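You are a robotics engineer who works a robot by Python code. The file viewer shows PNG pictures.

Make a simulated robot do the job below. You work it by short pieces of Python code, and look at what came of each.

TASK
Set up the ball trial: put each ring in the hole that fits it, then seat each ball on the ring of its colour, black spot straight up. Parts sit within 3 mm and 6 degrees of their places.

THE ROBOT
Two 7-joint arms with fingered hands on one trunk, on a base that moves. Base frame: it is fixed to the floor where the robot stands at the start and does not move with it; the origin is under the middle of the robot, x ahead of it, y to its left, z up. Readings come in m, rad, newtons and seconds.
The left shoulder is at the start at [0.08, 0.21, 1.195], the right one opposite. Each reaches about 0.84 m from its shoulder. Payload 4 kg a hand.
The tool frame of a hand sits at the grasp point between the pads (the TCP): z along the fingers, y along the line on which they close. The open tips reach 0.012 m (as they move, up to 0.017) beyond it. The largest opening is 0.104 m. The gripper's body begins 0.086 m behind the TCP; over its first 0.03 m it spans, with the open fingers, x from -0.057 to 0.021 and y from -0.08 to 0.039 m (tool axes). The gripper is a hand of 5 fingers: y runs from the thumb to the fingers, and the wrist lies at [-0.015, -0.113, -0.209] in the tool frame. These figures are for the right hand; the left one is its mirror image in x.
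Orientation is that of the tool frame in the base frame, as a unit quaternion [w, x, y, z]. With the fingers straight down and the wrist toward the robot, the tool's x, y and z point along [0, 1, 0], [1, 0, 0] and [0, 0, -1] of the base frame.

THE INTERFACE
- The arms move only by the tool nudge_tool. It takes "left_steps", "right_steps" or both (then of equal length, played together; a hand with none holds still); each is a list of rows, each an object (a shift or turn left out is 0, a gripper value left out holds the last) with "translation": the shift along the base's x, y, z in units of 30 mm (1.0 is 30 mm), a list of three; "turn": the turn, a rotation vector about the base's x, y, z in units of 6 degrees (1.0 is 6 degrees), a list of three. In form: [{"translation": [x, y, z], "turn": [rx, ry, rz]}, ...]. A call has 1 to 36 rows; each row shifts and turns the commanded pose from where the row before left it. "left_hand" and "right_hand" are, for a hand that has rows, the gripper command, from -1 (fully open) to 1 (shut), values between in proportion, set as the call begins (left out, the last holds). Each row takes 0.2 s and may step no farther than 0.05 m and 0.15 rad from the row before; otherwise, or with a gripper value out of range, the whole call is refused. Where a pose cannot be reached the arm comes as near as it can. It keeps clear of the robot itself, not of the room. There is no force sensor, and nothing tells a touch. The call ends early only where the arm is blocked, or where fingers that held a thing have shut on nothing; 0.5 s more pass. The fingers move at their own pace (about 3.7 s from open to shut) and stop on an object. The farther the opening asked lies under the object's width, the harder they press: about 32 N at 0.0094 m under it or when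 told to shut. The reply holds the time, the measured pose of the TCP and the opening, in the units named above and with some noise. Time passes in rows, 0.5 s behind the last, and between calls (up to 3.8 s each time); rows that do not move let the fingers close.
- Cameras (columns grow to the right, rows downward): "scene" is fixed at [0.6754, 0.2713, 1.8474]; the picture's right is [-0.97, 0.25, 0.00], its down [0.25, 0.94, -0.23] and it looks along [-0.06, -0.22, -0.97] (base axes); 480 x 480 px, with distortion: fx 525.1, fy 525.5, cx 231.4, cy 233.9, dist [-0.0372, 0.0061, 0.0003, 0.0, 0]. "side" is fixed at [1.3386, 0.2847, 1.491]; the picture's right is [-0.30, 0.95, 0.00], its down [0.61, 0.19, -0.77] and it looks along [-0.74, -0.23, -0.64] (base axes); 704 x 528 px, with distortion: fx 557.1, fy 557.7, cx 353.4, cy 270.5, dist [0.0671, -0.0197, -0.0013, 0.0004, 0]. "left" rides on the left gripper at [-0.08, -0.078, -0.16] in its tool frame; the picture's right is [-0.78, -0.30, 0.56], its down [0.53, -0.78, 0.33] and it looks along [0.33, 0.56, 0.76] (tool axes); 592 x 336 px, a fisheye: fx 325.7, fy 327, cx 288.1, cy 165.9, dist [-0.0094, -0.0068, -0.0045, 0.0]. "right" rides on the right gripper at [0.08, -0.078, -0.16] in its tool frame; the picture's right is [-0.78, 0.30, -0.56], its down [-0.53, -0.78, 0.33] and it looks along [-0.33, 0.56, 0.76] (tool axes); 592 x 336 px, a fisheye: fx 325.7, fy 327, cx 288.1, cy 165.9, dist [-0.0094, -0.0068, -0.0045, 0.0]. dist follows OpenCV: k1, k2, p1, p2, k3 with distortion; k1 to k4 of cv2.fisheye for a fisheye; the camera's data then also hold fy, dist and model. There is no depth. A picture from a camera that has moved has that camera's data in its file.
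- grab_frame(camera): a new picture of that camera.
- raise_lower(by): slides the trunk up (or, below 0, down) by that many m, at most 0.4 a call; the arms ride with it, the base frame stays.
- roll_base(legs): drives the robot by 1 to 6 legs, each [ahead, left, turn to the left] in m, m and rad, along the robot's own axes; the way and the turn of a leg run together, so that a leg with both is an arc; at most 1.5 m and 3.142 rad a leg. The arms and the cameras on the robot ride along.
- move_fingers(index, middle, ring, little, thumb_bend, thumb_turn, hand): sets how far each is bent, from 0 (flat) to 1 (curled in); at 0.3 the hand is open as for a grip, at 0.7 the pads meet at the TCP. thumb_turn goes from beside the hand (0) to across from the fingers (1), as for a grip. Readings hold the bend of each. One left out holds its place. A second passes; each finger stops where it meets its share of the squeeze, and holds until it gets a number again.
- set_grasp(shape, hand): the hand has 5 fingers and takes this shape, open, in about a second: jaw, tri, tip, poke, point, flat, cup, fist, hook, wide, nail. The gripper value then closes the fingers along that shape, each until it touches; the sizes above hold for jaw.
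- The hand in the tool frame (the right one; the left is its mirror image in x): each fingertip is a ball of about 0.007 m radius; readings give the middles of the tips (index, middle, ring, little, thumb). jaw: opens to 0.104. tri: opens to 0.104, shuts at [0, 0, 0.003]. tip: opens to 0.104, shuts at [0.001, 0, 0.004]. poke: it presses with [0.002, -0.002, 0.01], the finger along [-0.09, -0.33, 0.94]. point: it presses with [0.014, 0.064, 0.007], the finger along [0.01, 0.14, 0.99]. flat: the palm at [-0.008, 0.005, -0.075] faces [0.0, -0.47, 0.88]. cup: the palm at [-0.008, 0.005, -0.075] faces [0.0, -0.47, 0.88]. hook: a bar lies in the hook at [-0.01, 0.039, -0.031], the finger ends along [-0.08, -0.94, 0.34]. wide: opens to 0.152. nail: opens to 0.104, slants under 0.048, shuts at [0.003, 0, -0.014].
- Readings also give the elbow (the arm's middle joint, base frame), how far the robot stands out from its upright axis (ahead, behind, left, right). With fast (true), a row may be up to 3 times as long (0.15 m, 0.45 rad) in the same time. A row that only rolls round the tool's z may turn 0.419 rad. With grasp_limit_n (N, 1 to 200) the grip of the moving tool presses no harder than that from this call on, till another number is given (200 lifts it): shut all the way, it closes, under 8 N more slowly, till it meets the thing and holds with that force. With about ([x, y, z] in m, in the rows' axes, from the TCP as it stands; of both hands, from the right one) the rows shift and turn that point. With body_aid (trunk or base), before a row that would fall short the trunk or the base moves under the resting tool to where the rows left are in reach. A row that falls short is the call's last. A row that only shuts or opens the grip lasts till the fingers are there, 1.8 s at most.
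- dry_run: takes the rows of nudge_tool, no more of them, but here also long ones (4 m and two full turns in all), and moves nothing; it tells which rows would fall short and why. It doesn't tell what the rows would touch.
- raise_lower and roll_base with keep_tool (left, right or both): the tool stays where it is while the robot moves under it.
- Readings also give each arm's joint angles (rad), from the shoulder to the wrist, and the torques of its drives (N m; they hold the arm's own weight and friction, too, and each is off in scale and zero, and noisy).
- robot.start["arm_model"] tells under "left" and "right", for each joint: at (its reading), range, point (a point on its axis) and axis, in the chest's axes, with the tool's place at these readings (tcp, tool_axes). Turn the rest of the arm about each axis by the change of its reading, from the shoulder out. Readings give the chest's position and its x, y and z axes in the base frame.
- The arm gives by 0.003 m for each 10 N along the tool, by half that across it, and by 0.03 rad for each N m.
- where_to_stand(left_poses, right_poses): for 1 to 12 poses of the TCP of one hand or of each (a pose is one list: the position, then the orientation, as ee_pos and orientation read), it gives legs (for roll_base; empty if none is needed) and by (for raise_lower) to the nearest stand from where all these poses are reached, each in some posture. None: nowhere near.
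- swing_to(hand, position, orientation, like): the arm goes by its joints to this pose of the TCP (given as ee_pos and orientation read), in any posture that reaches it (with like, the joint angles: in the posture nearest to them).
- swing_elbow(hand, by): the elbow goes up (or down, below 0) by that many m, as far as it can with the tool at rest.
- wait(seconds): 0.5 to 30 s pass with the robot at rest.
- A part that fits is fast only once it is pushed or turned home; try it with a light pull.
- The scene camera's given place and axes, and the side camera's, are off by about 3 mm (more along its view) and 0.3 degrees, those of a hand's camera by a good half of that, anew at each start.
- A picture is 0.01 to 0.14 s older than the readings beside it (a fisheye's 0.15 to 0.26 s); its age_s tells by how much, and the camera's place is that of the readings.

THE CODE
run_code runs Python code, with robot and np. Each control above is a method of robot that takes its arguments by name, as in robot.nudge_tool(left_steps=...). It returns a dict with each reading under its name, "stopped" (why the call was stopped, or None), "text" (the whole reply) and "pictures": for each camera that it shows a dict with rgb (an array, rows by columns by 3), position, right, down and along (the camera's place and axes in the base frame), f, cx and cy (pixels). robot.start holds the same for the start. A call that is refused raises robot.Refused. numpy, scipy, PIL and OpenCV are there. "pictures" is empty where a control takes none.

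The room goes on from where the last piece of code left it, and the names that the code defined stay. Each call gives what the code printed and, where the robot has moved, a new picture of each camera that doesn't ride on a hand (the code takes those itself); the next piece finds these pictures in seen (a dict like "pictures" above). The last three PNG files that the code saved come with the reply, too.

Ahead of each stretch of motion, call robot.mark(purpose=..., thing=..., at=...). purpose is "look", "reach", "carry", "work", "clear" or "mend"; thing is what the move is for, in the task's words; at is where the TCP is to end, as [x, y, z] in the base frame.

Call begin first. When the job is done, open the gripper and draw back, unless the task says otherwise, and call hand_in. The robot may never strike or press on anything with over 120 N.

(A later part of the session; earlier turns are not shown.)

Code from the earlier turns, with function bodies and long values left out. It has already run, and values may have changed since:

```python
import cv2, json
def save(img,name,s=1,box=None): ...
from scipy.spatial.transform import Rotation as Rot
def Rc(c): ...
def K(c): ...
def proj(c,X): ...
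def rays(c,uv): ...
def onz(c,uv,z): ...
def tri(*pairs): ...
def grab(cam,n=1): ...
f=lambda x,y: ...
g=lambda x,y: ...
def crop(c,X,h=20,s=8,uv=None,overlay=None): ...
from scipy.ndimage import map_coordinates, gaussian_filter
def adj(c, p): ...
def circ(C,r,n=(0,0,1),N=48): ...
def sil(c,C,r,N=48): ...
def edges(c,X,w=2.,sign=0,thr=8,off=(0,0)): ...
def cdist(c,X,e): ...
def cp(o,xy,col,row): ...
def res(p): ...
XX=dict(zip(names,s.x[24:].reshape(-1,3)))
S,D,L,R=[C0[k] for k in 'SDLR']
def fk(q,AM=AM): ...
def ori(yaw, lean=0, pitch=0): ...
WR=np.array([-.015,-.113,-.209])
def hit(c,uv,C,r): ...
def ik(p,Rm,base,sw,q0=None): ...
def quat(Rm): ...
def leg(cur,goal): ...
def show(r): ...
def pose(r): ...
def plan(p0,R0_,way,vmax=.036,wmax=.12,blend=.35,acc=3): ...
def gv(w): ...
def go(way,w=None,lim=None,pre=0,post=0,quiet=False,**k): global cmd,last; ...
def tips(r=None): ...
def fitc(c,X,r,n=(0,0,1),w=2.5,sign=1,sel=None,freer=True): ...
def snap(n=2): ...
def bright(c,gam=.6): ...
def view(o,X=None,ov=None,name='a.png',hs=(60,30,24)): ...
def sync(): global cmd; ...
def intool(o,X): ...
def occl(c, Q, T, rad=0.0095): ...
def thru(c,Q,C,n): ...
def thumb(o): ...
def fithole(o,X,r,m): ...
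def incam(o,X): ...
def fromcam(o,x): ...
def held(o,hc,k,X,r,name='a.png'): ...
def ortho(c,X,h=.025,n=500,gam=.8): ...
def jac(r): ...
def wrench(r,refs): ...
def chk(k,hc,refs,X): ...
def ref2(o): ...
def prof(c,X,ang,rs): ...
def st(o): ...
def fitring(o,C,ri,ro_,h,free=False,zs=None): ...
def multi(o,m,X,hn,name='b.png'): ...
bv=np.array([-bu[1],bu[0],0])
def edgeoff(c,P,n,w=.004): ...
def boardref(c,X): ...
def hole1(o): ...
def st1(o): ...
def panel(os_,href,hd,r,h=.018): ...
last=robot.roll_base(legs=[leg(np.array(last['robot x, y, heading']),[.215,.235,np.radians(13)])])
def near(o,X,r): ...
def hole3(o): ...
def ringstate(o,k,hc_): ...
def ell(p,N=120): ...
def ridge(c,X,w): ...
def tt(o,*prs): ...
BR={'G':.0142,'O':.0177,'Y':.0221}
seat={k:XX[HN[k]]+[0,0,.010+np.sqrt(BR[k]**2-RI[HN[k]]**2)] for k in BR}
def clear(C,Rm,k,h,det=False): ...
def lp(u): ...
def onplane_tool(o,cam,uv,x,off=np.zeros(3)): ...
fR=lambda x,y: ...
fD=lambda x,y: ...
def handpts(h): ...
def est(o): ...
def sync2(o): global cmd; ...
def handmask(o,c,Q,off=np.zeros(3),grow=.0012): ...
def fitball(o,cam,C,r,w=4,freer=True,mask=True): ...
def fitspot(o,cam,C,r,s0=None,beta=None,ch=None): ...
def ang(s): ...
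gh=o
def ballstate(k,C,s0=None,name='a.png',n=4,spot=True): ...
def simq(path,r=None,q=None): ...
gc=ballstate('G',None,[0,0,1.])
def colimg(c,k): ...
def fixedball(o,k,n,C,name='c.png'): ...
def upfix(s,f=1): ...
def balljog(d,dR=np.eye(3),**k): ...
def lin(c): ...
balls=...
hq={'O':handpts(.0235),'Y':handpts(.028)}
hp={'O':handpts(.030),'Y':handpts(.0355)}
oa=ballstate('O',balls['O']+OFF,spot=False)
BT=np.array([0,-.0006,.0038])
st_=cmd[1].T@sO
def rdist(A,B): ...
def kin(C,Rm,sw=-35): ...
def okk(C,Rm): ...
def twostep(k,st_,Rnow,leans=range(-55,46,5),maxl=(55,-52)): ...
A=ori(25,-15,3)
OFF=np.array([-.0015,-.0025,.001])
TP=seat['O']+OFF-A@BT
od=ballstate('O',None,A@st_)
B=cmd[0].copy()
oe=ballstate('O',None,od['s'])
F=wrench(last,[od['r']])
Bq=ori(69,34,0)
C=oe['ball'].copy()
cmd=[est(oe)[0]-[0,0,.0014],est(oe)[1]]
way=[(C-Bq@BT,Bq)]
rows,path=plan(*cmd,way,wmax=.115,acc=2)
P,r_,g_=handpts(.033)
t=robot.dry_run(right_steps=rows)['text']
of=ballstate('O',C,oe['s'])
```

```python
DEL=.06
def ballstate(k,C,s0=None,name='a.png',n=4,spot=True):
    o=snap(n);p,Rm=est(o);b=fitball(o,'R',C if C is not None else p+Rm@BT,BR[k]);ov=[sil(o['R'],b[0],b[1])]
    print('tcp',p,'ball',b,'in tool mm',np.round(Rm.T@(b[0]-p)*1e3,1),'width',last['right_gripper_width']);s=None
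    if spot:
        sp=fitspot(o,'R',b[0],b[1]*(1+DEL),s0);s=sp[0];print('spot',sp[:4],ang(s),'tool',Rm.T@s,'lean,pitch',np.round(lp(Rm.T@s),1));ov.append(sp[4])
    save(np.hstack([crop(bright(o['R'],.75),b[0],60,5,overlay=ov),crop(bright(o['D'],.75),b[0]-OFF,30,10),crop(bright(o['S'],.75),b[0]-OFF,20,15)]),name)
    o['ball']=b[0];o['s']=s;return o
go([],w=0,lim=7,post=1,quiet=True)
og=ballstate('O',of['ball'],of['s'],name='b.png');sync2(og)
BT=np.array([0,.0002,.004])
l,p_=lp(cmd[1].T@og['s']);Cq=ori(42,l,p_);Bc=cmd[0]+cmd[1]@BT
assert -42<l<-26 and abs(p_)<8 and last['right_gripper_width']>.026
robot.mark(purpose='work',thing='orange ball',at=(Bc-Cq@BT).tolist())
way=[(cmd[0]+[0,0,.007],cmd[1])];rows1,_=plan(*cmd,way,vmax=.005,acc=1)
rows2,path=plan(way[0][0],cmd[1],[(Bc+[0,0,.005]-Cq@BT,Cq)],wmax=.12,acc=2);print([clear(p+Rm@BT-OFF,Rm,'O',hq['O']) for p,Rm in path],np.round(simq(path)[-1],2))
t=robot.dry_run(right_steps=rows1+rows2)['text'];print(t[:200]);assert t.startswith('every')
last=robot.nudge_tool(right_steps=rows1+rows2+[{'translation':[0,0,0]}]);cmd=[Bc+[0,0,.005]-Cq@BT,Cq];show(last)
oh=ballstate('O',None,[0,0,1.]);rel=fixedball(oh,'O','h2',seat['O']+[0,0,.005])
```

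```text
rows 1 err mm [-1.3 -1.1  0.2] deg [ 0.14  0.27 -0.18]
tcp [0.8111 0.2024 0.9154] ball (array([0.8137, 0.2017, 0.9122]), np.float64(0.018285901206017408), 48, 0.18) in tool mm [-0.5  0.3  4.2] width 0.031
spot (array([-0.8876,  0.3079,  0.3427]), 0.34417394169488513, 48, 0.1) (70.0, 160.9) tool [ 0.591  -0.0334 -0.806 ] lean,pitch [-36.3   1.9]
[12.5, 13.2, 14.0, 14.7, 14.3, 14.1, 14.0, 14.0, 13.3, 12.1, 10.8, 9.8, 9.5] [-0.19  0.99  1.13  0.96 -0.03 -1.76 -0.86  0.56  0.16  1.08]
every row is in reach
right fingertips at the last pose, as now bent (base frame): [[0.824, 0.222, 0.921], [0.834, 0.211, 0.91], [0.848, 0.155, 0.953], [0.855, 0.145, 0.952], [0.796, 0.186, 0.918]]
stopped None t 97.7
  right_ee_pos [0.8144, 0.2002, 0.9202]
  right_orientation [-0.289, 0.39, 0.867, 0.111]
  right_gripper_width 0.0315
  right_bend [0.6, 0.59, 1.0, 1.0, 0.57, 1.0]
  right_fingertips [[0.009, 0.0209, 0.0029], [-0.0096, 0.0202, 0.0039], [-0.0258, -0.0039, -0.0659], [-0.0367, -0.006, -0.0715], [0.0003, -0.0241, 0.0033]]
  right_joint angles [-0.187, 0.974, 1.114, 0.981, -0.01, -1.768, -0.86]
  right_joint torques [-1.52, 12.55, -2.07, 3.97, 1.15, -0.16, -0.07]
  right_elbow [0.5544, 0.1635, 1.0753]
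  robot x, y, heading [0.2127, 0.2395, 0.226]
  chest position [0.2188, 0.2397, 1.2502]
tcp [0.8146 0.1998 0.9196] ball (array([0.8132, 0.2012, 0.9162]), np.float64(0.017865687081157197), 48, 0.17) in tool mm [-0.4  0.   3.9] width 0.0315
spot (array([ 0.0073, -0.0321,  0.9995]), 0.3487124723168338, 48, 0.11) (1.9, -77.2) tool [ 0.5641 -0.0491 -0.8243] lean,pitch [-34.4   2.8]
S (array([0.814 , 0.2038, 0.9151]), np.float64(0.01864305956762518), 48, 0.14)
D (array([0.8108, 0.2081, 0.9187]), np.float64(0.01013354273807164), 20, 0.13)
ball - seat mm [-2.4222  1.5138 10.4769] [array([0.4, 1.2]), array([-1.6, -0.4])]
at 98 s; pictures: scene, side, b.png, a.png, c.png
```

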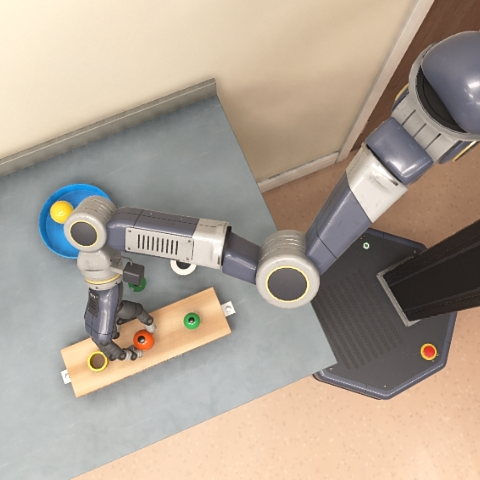

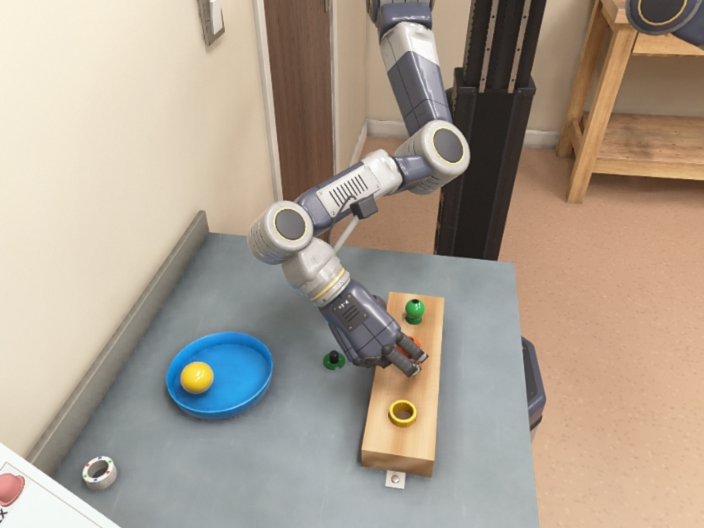

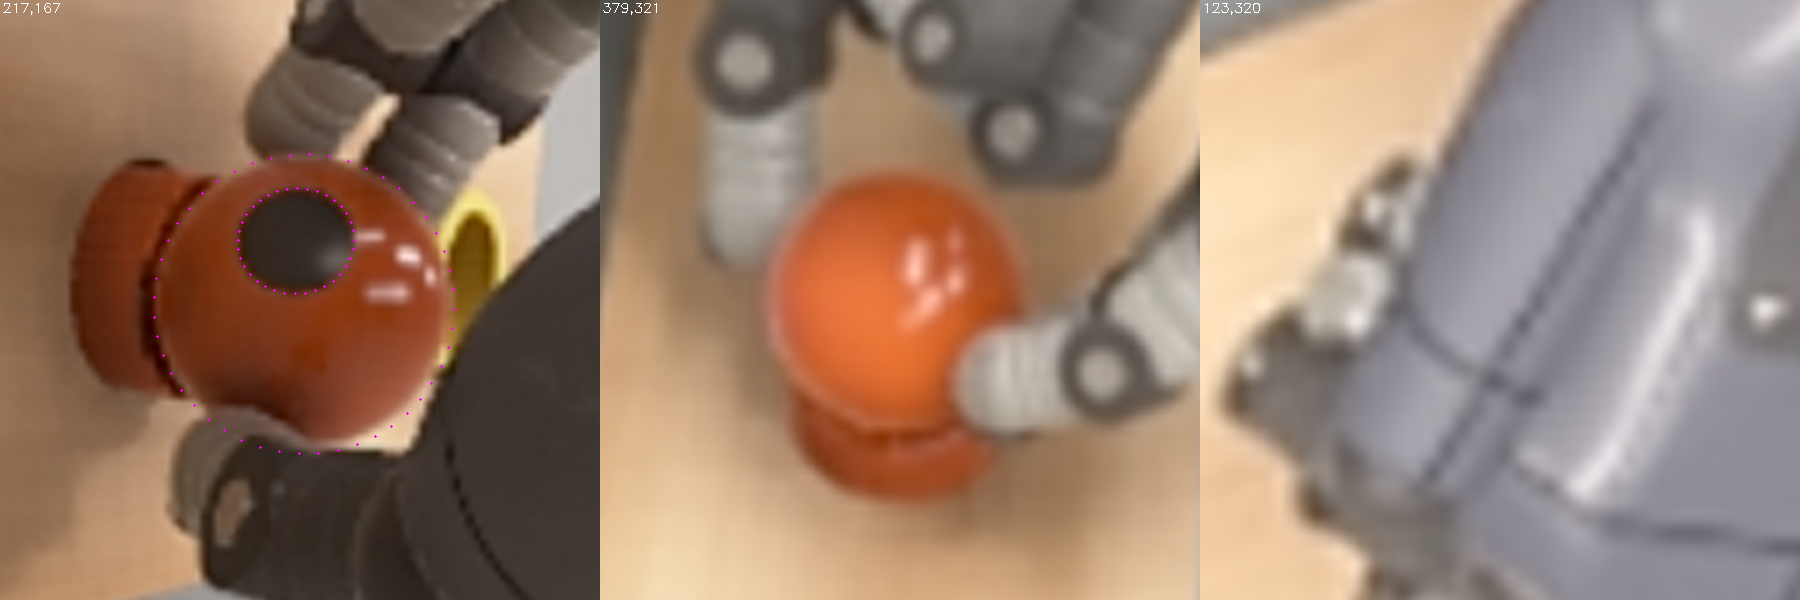

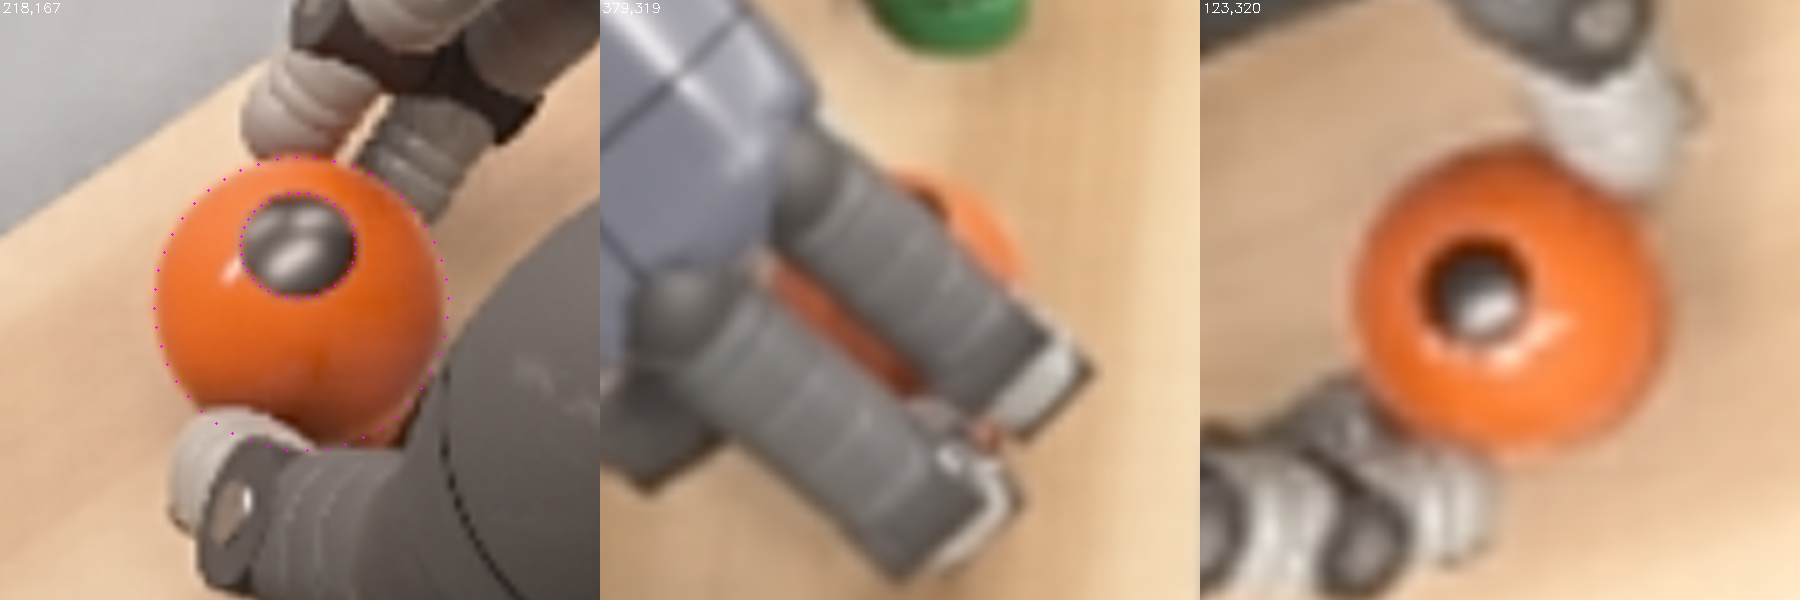

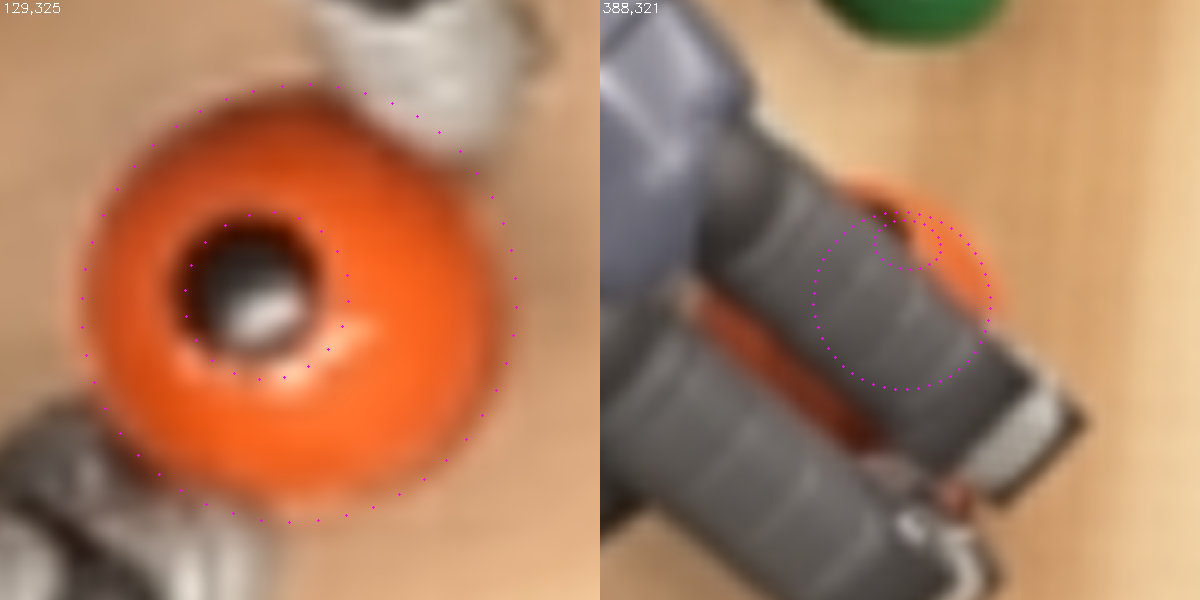

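```python
def outline(o,cam,C,r,N=72,w=4):
    # unwrapped picture of the outline, to judge the fit
    c=o[cam];u=proj(c,sil(c,C,r,360));cen=proj(c,C)[0];n=u-cen;n/=np.linalg.norm(n,axis=1,keepdims=True);s=np.arange(-w,w,.05);P=u[None]+s[:,None,None]*n[None]
    I=np.stack([map_coordinates(c['rgbf'][...,k],[P[...,1],P[...,0]],order=3) for k in range(3)],-1).clip(0,255).astype(np.uint8);I=cv2.resize(I,(1440,len(s)));I[len(s)//2,::6]=(0,0,255);I[len(s)//2-20,::24]=(0,0,0);I[len(s)//2+20,::24]=(0,0,0)
    for a in range(0,360,45): cv2.putText(I,str(int(np.degrees(np.arctan2(-n[a,1],n[a,0])))),(a*4,12),0,.45,(255,255,255),1)
    return I
oh2=snap(12);C=oh['ball'];ims=[]
b=fitball(oh2,'R',C,.0177,w=2,freer=False);print(b);ims.append(outline(oh2,'R',b[0],.0177))
bo=fitball(of,'R',of['ball'],.0177,w=2,freer=False);ims.append(outline(of,'R',bo[0],.0177))
bs=fitball(oh2,'S',seat['O']+[0,-.001,.005],.0177,w=1.5,freer=False);print(bs);ims.append(outline(oh2,'S',bs[0],.0177))
save(np.vstack(ims),'a.png')
for o,cam,bb in ((oh2,'R',b),(oh2,'S',bs),(of,'R',bo)):
    sp=fitspot(o,cam,bb[0],.0177*(1+DEL),[0,0,1.] if o is oh2 else of['s']);print(cam,sp[:4],ang(sp[0]),lp(est(o)[1].T@sp[0]))
save(np.hstack([crop(oh2['R'],C,36,10,overlay=[sil(oh2['R'],b[0],.0177)]),crop(oh2['S'],bs[0],15,24,overlay=[sil(oh2['S'],bs[0],.0177)])]),'b.png')
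```

```text
(array([0.8131, 0.2014, 0.9163]), np.float64(0.0177), 54, 0.2)
(array([0.8148, 0.2031, 0.9152]), np.float64(0.0177), 48, 0.22)
R (array([ 0.0133, -0.0413,  0.9991]), 0.35224788082068875, 48, 0.11) (2.5, -72.2) (np.float64(-33.76303919738135), np.float64(2.9128586783299206))
S (array([0.0277, 0.0048, 0.9996]), 0.3472489400511399, 48, 0.1) (1.6, 9.9) (np.float64(-35.172429242358696), np.float64(0.5288622378000983))
R (array([-0.8755,  0.2928,  0.3844]), 0.35718003702308776, 48, 0.11) (67.4, 161.5) (np.float64(-33.550135453312826), np.float64(2.4407181062599963))
at 98 s; pictures: a.png, b.png
```

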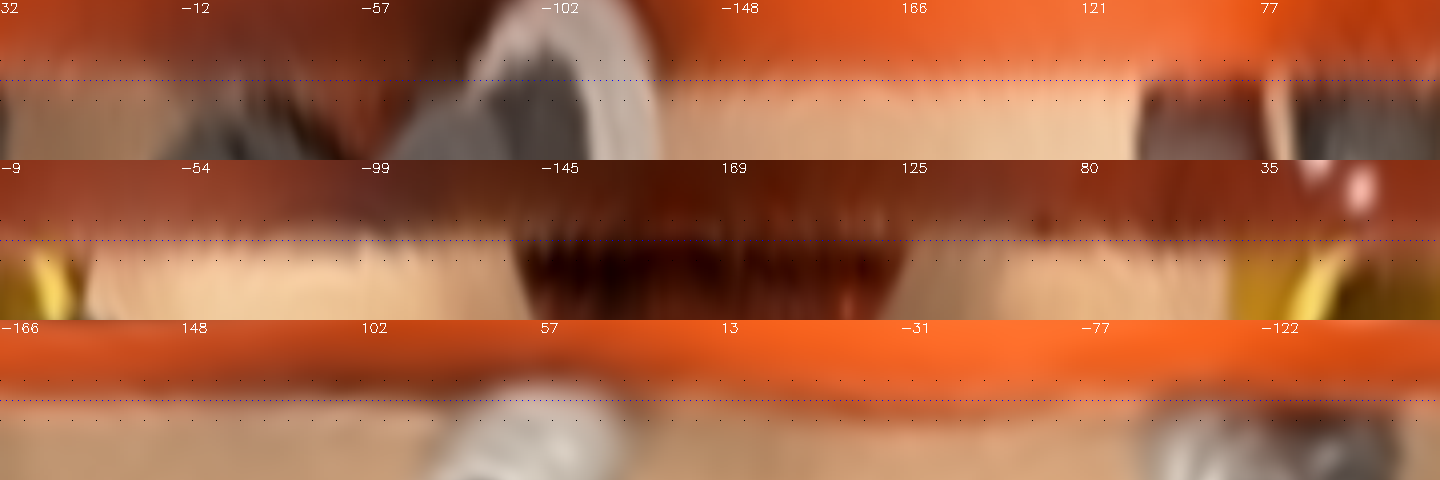

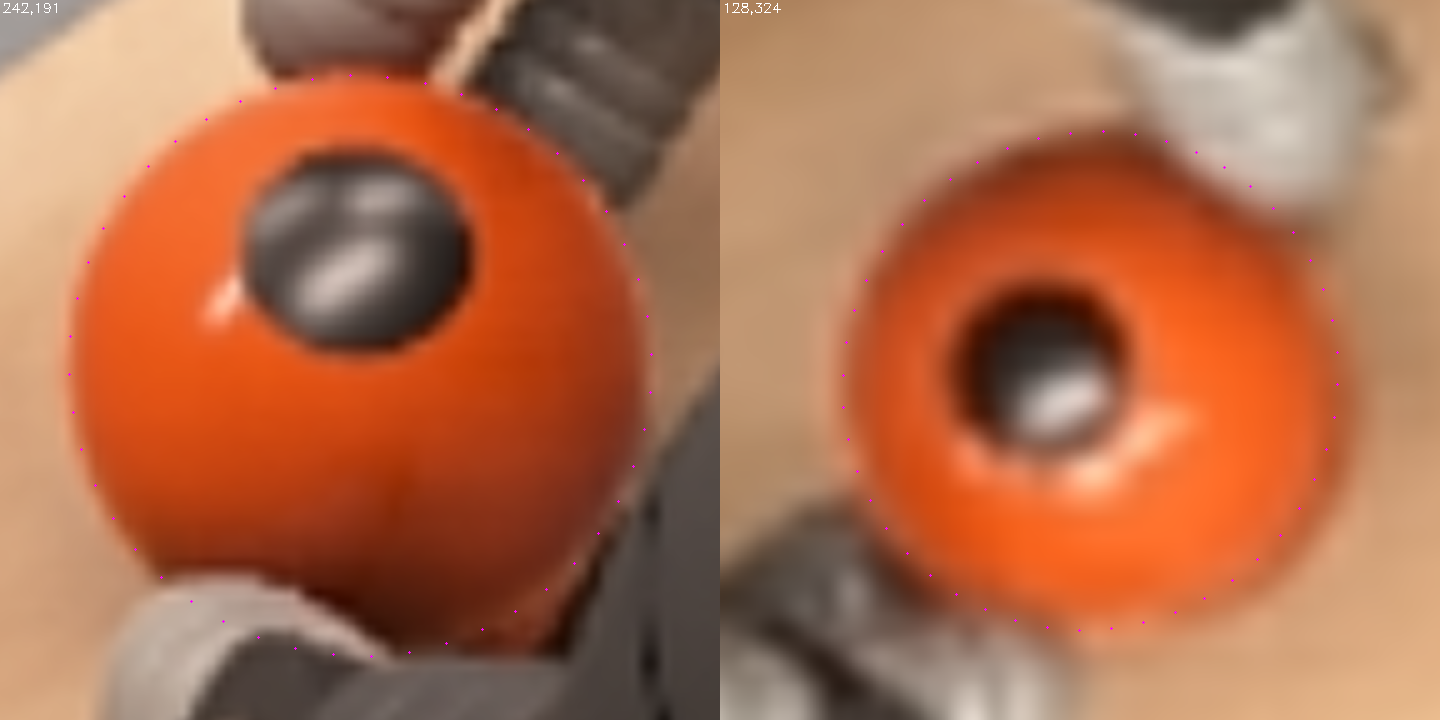

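```python
sync2(oh);s_=np.array([.0175,-.028,1]);s_/=np.linalg.norm(s_)
balljog([.0004,.0005,-.0052],upfix(s_),vmax=.002)
oi=ballstate('O',None,[0,0,1.]);F=wrench(last,[oh['r']]);print(F)
def both(o,k,z=0):
    for cam,C in (('R',o['ball']),('S',seat[k]+[0,0,z]),('D',seat[k]+[0,0,z])):
        b=fitball(o,cam,C,BR[k],w=2,freer=False);sp=fitspot(o,cam,b[0],BR[k]*(1+DEL),[0,0,1.]);print(cam,b,'spot deg',np.round(np.degrees(sp[0][:2]),1),sp[1:4])
both(oi,'O')
```

```text
rows 5 err mm [0.5 0.4 0.6] deg [ 0.31 -0.13  0.02]
tcp [0.816  0.2013 0.9145] ball (array([0.8143, 0.2029, 0.9111]), np.float64(0.01793587778923424), 51, 0.2) in tool mm [-0.  -0.1  4.1] width 0.0315
spot (array([-0.0018, -0.0018,  1.    ]), 0.35148379200935287, 48, 0.1) (0.1, -135.0) tool [ 0.5632 -0.0361 -0.8255] lean,pitch [-34.3   2.1]
[-1.4074  0.4406  1.2537  0.0005  0.0267 -0.0031]
R (array([0.8143, 0.2033, 0.9112]), np.float64(0.0177), 54, 0.29) spot deg [ 0.  -1.3] (0.3550597157176289, 48, 0.1)
S (array([0.8156, 0.204 , 0.9103]), np.float64(0.0177), 57, 0.3) spot deg [1.3 1.2] (0.34910048554178613, 48, 0.1)
D (array([0.8151, 0.2048, 0.9102]), 0.0177, 0, 9) spot deg [-2.4 -0.7] (0.3088795313354814, 30, 0.19)
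at 99 s; pictures: scene, side, a.png
```

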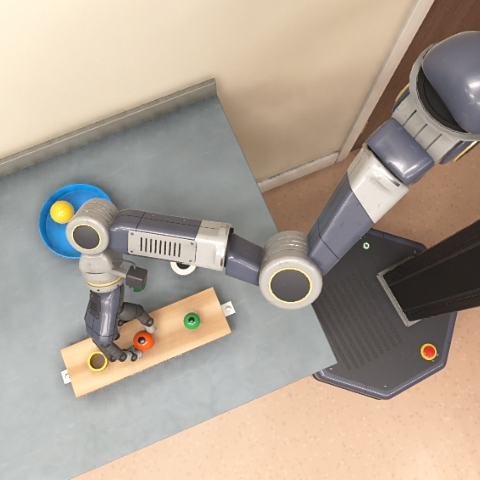

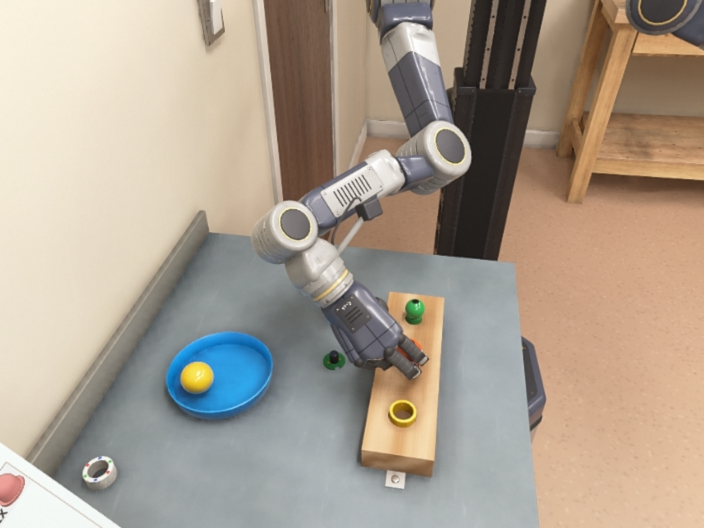

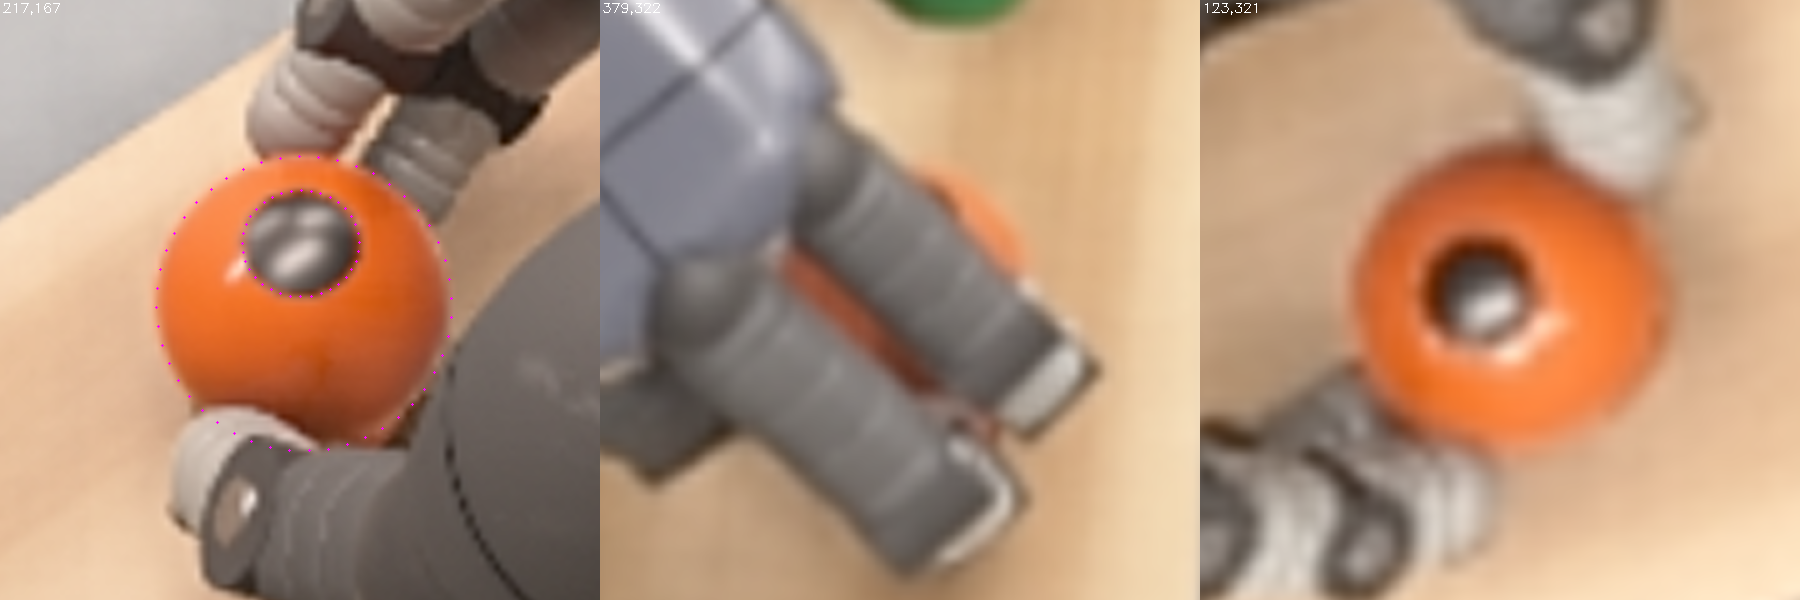

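```python
balljog([-.0005,.0001,-.0002],post=0)
robot.mark(purpose='clear',thing='orange ball',at=(cmd[0]+[.015,-.02,.05]).tolist())
go([],w=.056,post=2,quiet=True)
oj=ballstate('O',oi['ball'],[0,0,1.]);both(oj,'O')
```

```text
rows 1 err mm [0.8 0.6 0.7] deg [ 0.31 -0.13  0.02]
rows 2 err mm [0.9 1.2 1.7] deg [ 0.31 -0.13  0.02]
tcp [0.816  0.2012 0.9148] ball (array([0.8147, 0.2022, 0.9109]), np.float64(0.01776139561710013), 65, 0.26) in tool mm [-1.  -0.2  4.1] width 0.0557
spot (array([0.0132, 0.0194, 0.9997]), 0.35945155801601353, 48, 0.1) (1.3, 55.8) tool [ 0.5682 -0.0107 -0.8228] lean,pitch [-34.6   0.6]
R (array([0.8148, 0.2022, 0.9109]), np.float64(0.0177), 67, 0.22) spot deg [0.6 1. ] (0.360533298058994, 48, 0.11)
S (array([0.8156, 0.2041, 0.9103]), np.float64(0.0177), 71, 0.25) spot deg [0.5 1.9] (0.3520353213235457, 48, 0.11)
D (array([0.8155, 0.2046, 0.9099]), np.float64(0.0177), 9, 0.07) spot deg [-4.8  1.3] (0.30380521008007666, 32, 0.18)
at 102 s; pictures: scene, side, a.png
```

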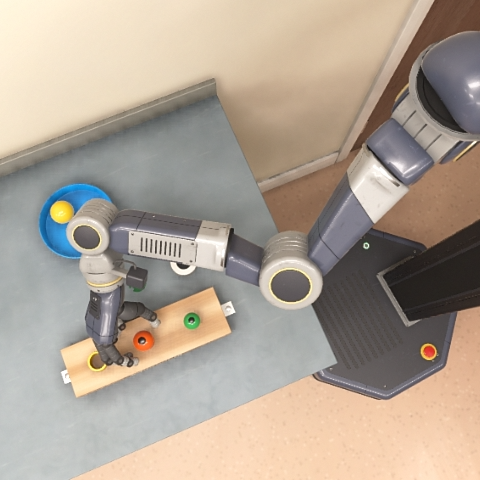

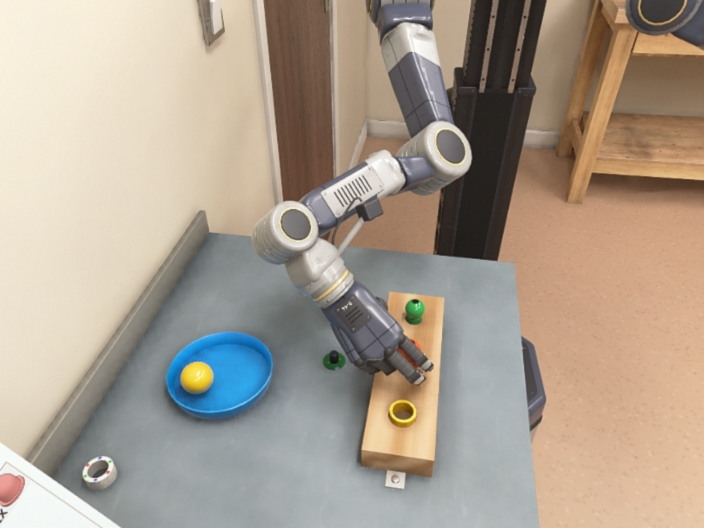

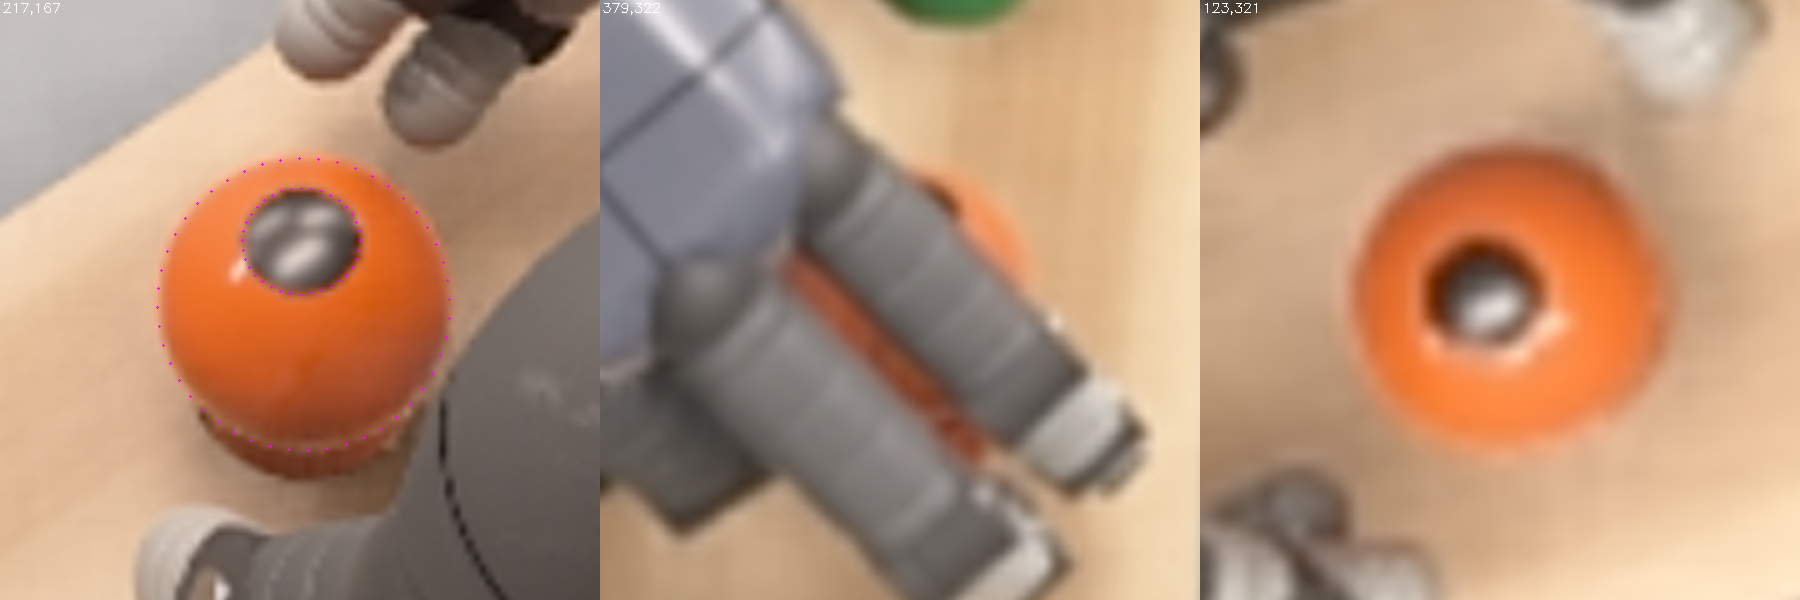

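```python
balls['O']=seat['O'].copy()
N=1500;i=np.arange(N)+.5;ph=np.arccos(1-2*i/N);th=np.pi*(1+5**.5)*i;SS=np.c_[np.cos(th)*np.sin(ph),np.sin(th)*np.sin(ph),np.cos(ph)]
hid=np.ones(N,bool)
for c,t_ in ((S,-.1),(D,-.15),(R,-.08),(gh['R'],-.05),(oa['R'],-.05),(gc['R'],-.05)):
    v=c['position']-XX['Y'];v/=np.linalg.norm(v);print(ang(v));hid&=SS@v<t_
Hs=SS[hid];A_=np.array([ang(s) for s in Hs]);print(len(Hs))
for t0 in range(75,180,15):
    m=(A_[:,0]>=t0)&(A_[:,0]<t0+15)
    if m.any(): print(t0,m.sum(),A_[m,1].min(),A_[m,1].max())
cand=[]
for y_ in range(-70,111,10):
    for l in range(-55,66,5):
        for p_ in (-12,-6,0,6,12):
            M=ori(y_,l,p_);d,a=kin(seat['Y'],M)
            if d<.572 and a<1.88 and clear(seat['Y'],M,'Y',hp['Y'],True)[0][0]>3 and clear(seat['Y'],M,'Y',hq['Y'])>2.5:
                P,r_,g_=hp['Y'];W=seat['Y']+(P-BT)@M.T
                if min((np.linalg.norm(W-seat[k],axis=1)-r_-BR[k]).min() for k in 'GO')>.015: cand.append((y_,l,p_))
CM=np.array([ori(*c_) for c_ in cand]);print(len(cand))
for y_ in range(-70,111,10): print(y_,[c_[1] for c_ in cand if c_[0]==y_ and c_[2]==0])
```

```text
(23.7, 125.6)
(42.0, 40.8)
(47.3, 174.5)
(62.1, 118.6)
(68.2, -176.4)
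(55.7, 142.3)
230
75 6 -82.0 -66.7
90 17 -86.1 -50.7
105 30 -94.8 -29.9
120 38 -103.6 -11.0
135 53 -109.5 72.9
150 60 -172.6 167.4
165 26 -167.8 179.8
1245
-70 [-25, -20, -15, -10]
-60 [-30, -25, -20, -15, -10, -5, 0]
-50 [-55, -50, -45, -40, -35, -30, -25, -20, -15, -10, -5, 0, 5]
-40 [-50, -45, -40, -35, -30, -25, -20, -15, -10, -5, 0, 5, 10]
-30 [-45, -40, -35, -30, -25, -20, -15, -10, -5, 0, 5, 10, 15]
-20 [-50, -45, -40, -35, -30, -25, -20, -15, -10, -5, 0, 5, 10, 15, 20]
-10 [-55, -50, -45, -40, -35, -30, -25, -20, -15, -10, -5, 0, 5, 10, 15, 20, 25, 30]
0 [-55, -50, -45, -40, -35, -30, -25, -20, -15, -10, -5, 0, 5, 10, 15, 20, 25, 30, 35, 40]
10 [-55, -50, -45, -40, -35, -30, -25, -20, -15, -10, -5, 0, 5, 10, 15, 20, 25, 30, 35, 40, 45, 50, 55]
20 [-55, -50, -45, -40, -35, -30, -25, -20, -15, -10, -5, 0, 5, 10, 15, 20, 25, 30, 35, 40, 45, 50, 55, 60, 65]
30 [-40, -35, -30, -25, -20, -15, -10, -5, 0, 5, 10, 15, 20, 25, 30, 35, 40, 45, 50, 55]
40 [-25, -20, -15, -10, -5, 0, 5, 10, 15, 20, 25, 30, 35, 40, 45]
50 [-15, -10, -5, 0, 5, 10, 15, 20, 25, 30, 35, 40, 45]
60 [-10, -5, 0, 5, 10, 15, 20, 25, 30, 35, 40, 45]
70 [0, 5, 10, 15, 20, 25, 30, 35, 40, 45, 50]
80 [5, 10, 15, 20, 25, 30, 35, 40, 45, 50]
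90 [10, 15, 20, 25, 30, 35, 40, 45, 50, 55]
100 [15, 20, 25, 30, 35, 40, 45, 50, 55]
110 [20, 25, 30, 35, 40, 45, 50]
at 102 s; pictures: none, as the robot has not moved
```

```python
idx=[i for i,c_ in enumerate(cand) if c_[2] in (-6,6) and c_[1]%10==5]
cs=[cand[i] for i in idx];CS=CM[idx];QS=Rot.from_matrix(CS).as_quat();DAB=2*np.degrees(np.arccos(np.clip(np.abs(QS@QS.T),0,1)));print(len(cs))
def best2(R1_,s,CS=CS,DAB=DAB,cs=cs,top=1):
    s1=CS@(R1_.T@s);q1=Rot.from_matrix(R1_).as_quat();Q=Rot.from_matrix(CS).as_quat();d1=2*np.degrees(np.arccos(np.clip(np.abs(Q@q1),0,1)))
    u=np.einsum('bij,ai->abj',CS,s1);l=np.degrees(np.arctan2(-u[...,0],-u[...,2]));p_=np.degrees(np.arcsin(-u[...,1].clip(-1,1)))
    cost=.7*d1[:,None]+DAB+np.degrees(np.arccos(s1[:,2].clip(-1,1)))[:,None]+2*np.maximum(l-10,0)+1.5*np.maximum(-l-42,0)+2*np.maximum(np.abs(p_)-4,0)
    cost[(l<-55)|(l>60)|(np.abs(p_)>11)]=999;o=np.argsort(cost.ravel())[:top] if top>1 else [cost.argmin()]
    return [(round(cost.ravel()[k]),cs[k//len(cs)],cs[k%len(cs)],round(l.ravel()[k]),round(p_.ravel()[k])) for k in o]
for pk in [(0,-15,0),(-10,-22,0),(-20,-28,0),(-30,-35,0),(-45,-40,0),(15,-8,5),(30,0,5),(45,10,5),(72,45,3),(75,55,3)]:
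    R1_=ori(*pk);cst=np.array([best2(R1_,s)[0][0] for s in Hs[::2]])
    print(pk,'ok',round((cst<900).mean(),2),'mean',round(cst[cst<900].mean()),'tilt<135',round(cst[A_[::2,0]<135].mean()),clear(balls['Y'],R1_,'Y',hp['Y'],True),np.round(kin(balls['Y'],R1_),2))
```

```text
260
(0, -15, 0) ok 0.91 mean 261 tilt<135 203 [(-4.4, 'rim', 3), (12.3, 'floor', 3), (16.9, 'table', 3), (30.3, 'wall', 19), (30.3, 'wall', 19)] [0.53 1.26]
(-10, -22, 0) ok 0.94 mean 263 tilt<135 205 [(-6.2, 'rim', 3), (11.2, 'floor', 3), (15.8, 'table', 3), (29.4, 'wall', 19), (29.4, 'wall', 19)] [0.53 1.23]
(-20, -28, 0) ok 0.91 mean 263 tilt<135 225 [(-7.3, 'rim', 3), (10.4, 'floor', 3), (15.0, 'table', 3), (27.7, 'wall', 15), (27.7, 'wall', 15)] [0.51 1.18]
(-30, -35, 0) ok 0.95 mean 268 tilt<135 232 [(-7.7, 'rim', 3), (9.5, 'floor', 3), (14.1, 'table', 3), (27.2, 'wall', 15), (27.2, 'wall', 15)] [0.5  1.11]
(-45, -40, 0) ok 0.96 mean 280 tilt<135 284 [(-7.3, 'rim', 3), (8.8, 'floor', 3), (13.4, 'table', 3), (36.2, 'wall', 15), (36.2, 'wall', 15)] [0.48 0.94]
(15, -8, 5) ok 0.9 mean 259 tilt<135 202 [(-3.7, 'rim', 3), (10.3, 'floor', 3), (14.9, 'table', 3), (27.7, 'wall', 19), (27.7, 'wall', 19)] [0.56 1.32]
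(30, 0, 5) ok 0.86 mean 262 tilt<135 212 [(0.9, 'rim', 3), (11.5, 'floor', 0), (16.1, 'table', 0), (34.2, 'wall', 19), (34.2, 'wall', 19)] [0.56 1.34]
(45, 10, 5) ok 0.85 mean 274 tilt<135 235 [(7.0, 'rim', 3), (10.0, 'floor', 0), (14.6, 'table', 0), (44.4, 'wall', 19), (44.4, 'wall', 19)] [0.55 1.37]
(72, 45, 3) ok 0.95 mean 284 tilt<135 298 [(6.1, 'rim', 6), (6.4, 'floor', 0), (11.0, 'table', 0), (50.9, 'wall', 19), (50.9, 'wall', 19)] [0.5  1.33]
(75, 55, 3) ok 0.99 mean 276 tilt<135 312 [(5.2, 'rim', 6), (5.4, 'floor', 0), (10.0, 'table', 0), (50.8, 'wall', 19), (50.8, 'wall', 19)] [0.49 1.29]
at 102 s; pictures: none, as the robot has not moved
```

```python
hy=handpts(.034)
for pk in [(30,0,0),(35,0,0),(35,0,4),(40,0,5),(38,3,2),(40,5,0),(25,-3,-3),(20,-3,-8)]: print(pk,clear(balls['Y'],ori(*pk),'Y',hy,True),np.round(kin(balls['Y'],ori(*pk)),3))
sync2(oj);RY=ori(37,2,2);OFFd=np.array([-.0028,-.0025,0]);TY=balls['Y']+OFFd-RY@BT
way=[(cmd[0]+[.012,-.016,.055],cmd[1]),(TY+[-.003,.012,.085],RY),(TY+[0,.003,.045],RY)]
rows,path=plan(*cmd,way,vmax=.028,wmax=.13,blend=.5);Q=simq(path)
print(len(rows),[clear(p+Rm@BT-OFF,Rm,'',hp['Y']) for p,Rm in path]);print(np.round(Q[-1],2))
print(robot.dry_run(right_steps=rows+[{'translation':[0,-.1,-1.5]}])['text'][:600])
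# true size of the wrist housing, from the scene picture
w=est(oj)[0]-OFF+est(oj)[1]@WR
save(np.hstack([crop(oj[cam],w,50,6,overlay=[sil(oj[cam],w,.052)]) for cam in 'SD']),'a.png')
```

```text
(30, 0, 0) [(4.0, 'rim', 3), (14.4, 'floor', 6), (19.0, 'table', 6), (27.1, 'wall', 19), (27.1, 'wall', 19)] [0.551 1.344]
(35, 0, 0) [(5.3, 'rim', 3), (14.4, 'floor', 6), (18.7, 'wall', 19), (19.0, 'table', 6), (18.7, 'wall', 19)] [0.559 1.365]
(35, 0, 4) [(3.4, 'rim', 3), (12.3, 'floor', 0), (16.9, 'table', 0), (25.5, 'wall', 19), (25.5, 'wall', 19)] [0.565 1.36 ]
(40, 0, 5) [(4.5, 'rim', 3), (11.7, 'floor', 0), (16.3, 'table', 0), (20.8, 'wall', 19), (20.8, 'wall', 19)] [0.574 1.368]
(38, 3, 2) [(5.8, 'rim', 3), (13.0, 'floor', 0), (17.6, 'table', 0), (27.3, 'wall', 19), (27.3, 'wall', 19)] [0.558 1.368]
(40, 5, 0) [(7.5, 'rim', 3), (13.8, 'floor', 0), (18.4, 'table', 0), (26.5, 'wall', 19), (26.5, 'wall', 19)] [0.552 1.372]
(25, -3, -3) [(3.6, 'rim', 3), (12.6, 'floor', 6), (17.2, 'table', 6), (22.2, 'wall', 19), (22.2, 'wall', 19)] [0.546 1.33 ]
(20, -3, -8) [(4.3, 'rim', 3), (9.6, 'floor', 6), (14.2, 'table', 6), (28.5, 'wall', 19), (28.5, 'wall', 19)] [0.529 1.284]
16 [9.7, 15.3, 27.8, 43.2, 53.6, 69.8, 81.7, 90.7, 82.4, 78.0, 68.0, 53.2, 39.9, 33.0, 29.8, 27.6]
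[ 0.32  1.1   0.84  0.74 -0.16 -1.43 -1.3   0.6   0.04  1.1 ]
every row is in reach
right fingertips at the last pose, as now bent (base frame): [[0.939, -0.048, 0.874], [0.95, -0.063, 0.874], [0.927, -0.098, 0.935], [0.933, -0.108, 0.943], [0.887, -0.098, 0.878]]
at 102 s; pictures: scene, side, a.png
```

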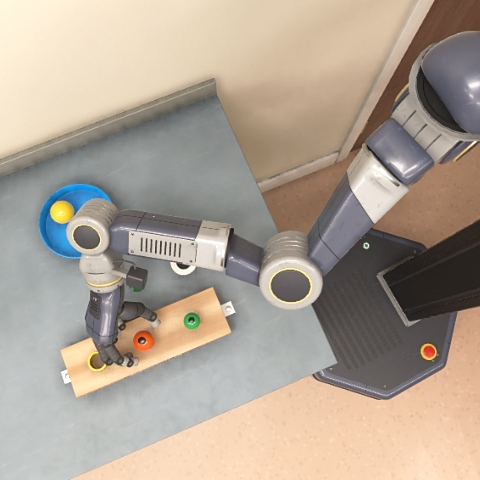

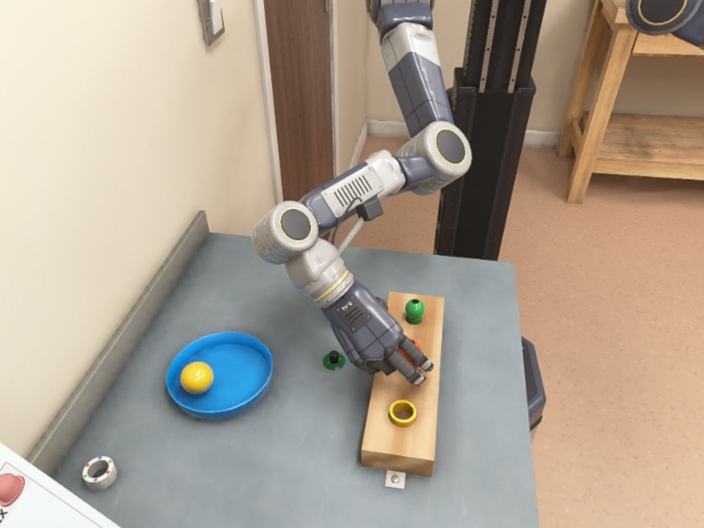

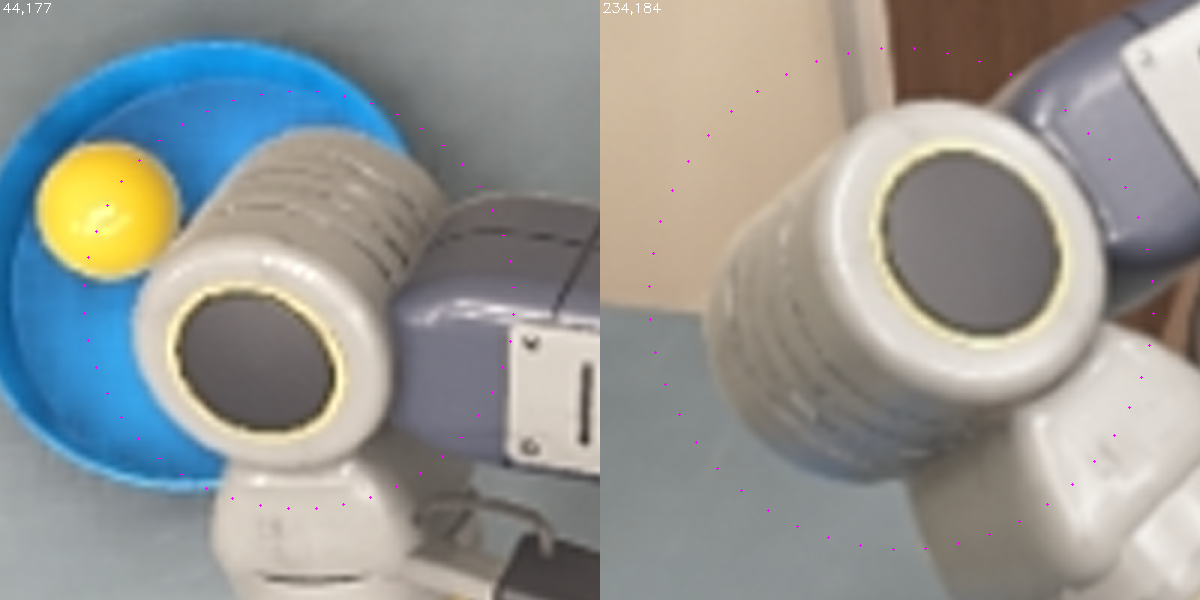

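```python
wl=np.r_[onz(S,[(214,78),(100,121),(1,158)],.8986),onz(D,[(110,338),(30,452)],.8986)];dw=(wl-[.571,-.26,0])@bv;print(wl,dw);assert dw.max()<.012
robot.mark(purpose='reach',thing='yellow ball',at=TY.tolist())
go(way,vmax=.028,wmax=.13,blend=.5,post=1)
ya=ballstate('Y',balls['Y']+OFFd,spot=False);save(bright(ya['R'],.7)['rgb'],'b.png',2)
print([(cam,np.round((fitball(ya,cam,balls['Y'],BR['Y'],w=3)[0]-balls['Y'])*1e3,1)) for cam in 'SD'])
for k in 'GO':
    for cam in 'SD':
        b=fitball(ya,cam,seat[k],BR[k],w=2);sp=fitspot(ya,cam,b[0],b[1]*(1+DEL),[0,0,1.]);print(k,cam,b,'spot deg',np.round(np.degrees(sp[0][:2]),1),sp[1:4])
```

```text
[[ 0.5713 -0.2615  0.8986]
 [ 0.8095 -0.2277  0.8986]
 [ 1.01   -0.2011  0.8986]
 [ 0.9092 -0.215   0.8986]
 [ 1.0927 -0.1886  0.8986]] [-0.0015 -0.0016 -0.0033 -0.003  -0.0025]
rows 17 err mm [-0.2  1.1 -0.5] deg [ 0.29  0.21 -0.17]
stopped None t 106.3
  right_ee_pos [0.9175, -0.0721, 0.9242]
  right_orientation [0.005, 0.447, 0.894, -0.022]
  right_gripper_width 0.0557
  right_bend [0.49, 0.49, 0.95, 0.96, 0.49, 1.0]
  right_fingertips [[0.0087, 0.0344, 0.0045], [-0.0091, 0.0346, 0.0053], [-0.025, -0.0072, -0.0543], [-0.0365, -0.0079, -0.0622], [0.0001, -0.0374, 0.0036]]
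  right_joint angles [0.314, 1.105, 0.857, 0.752, -0.162, -1.442, -1.307]
  right_joint torques [-0.76, 14.8, -1.54, 4.5, 0.89, 0.28, 0.0]
  right_elbow [0.6015, 0.0421, 1.1019]
  robot x, y, heading [0.2126, 0.2395, 0.226]
  chest position [0.2191, 0.239, 1.2482]
tcp [ 0.9174 -0.0736  0.9239] ball (array([ 0.9181, -0.0758,  0.8758]), np.float64(0.021961473253276728), 67, 0.2) in tool mm [-0.8  0.9 48.2] width 0.0557
[('S', array([-0.1,  0.2, -0.1])), ('D', array([ 0.2, -0.1, -0.1]))]
G S (array([0.7261, 0.1919, 0.9073]), np.float64(0.014467846212615711), 72, 0.09) spot deg [-1.5 -0.5] (0.36151015090350813, 48, 0.1)
G D (array([0.7256, 0.192 , 0.9078]), np.float64(0.014621524820768528), 69, 0.12) spot deg [-3.8 -1.4] (0.35008011044903536, 48, 0.1)
O S (array([0.816 , 0.2042, 0.9104]), np.float64(0.01742201984620312), 67, 0.1) spot deg [-0.7  1.7] (0.35764189512864564, 48, 0.1)
O D (array([0.8154, 0.2039, 0.9101]), np.float64(0.017434794920432446), 66, 0.23) spot deg [-0.6  2.6] (0.34285475480918887, 46, 0.09)
at 106 s; pictures: scene, side, a.png, b.png
```

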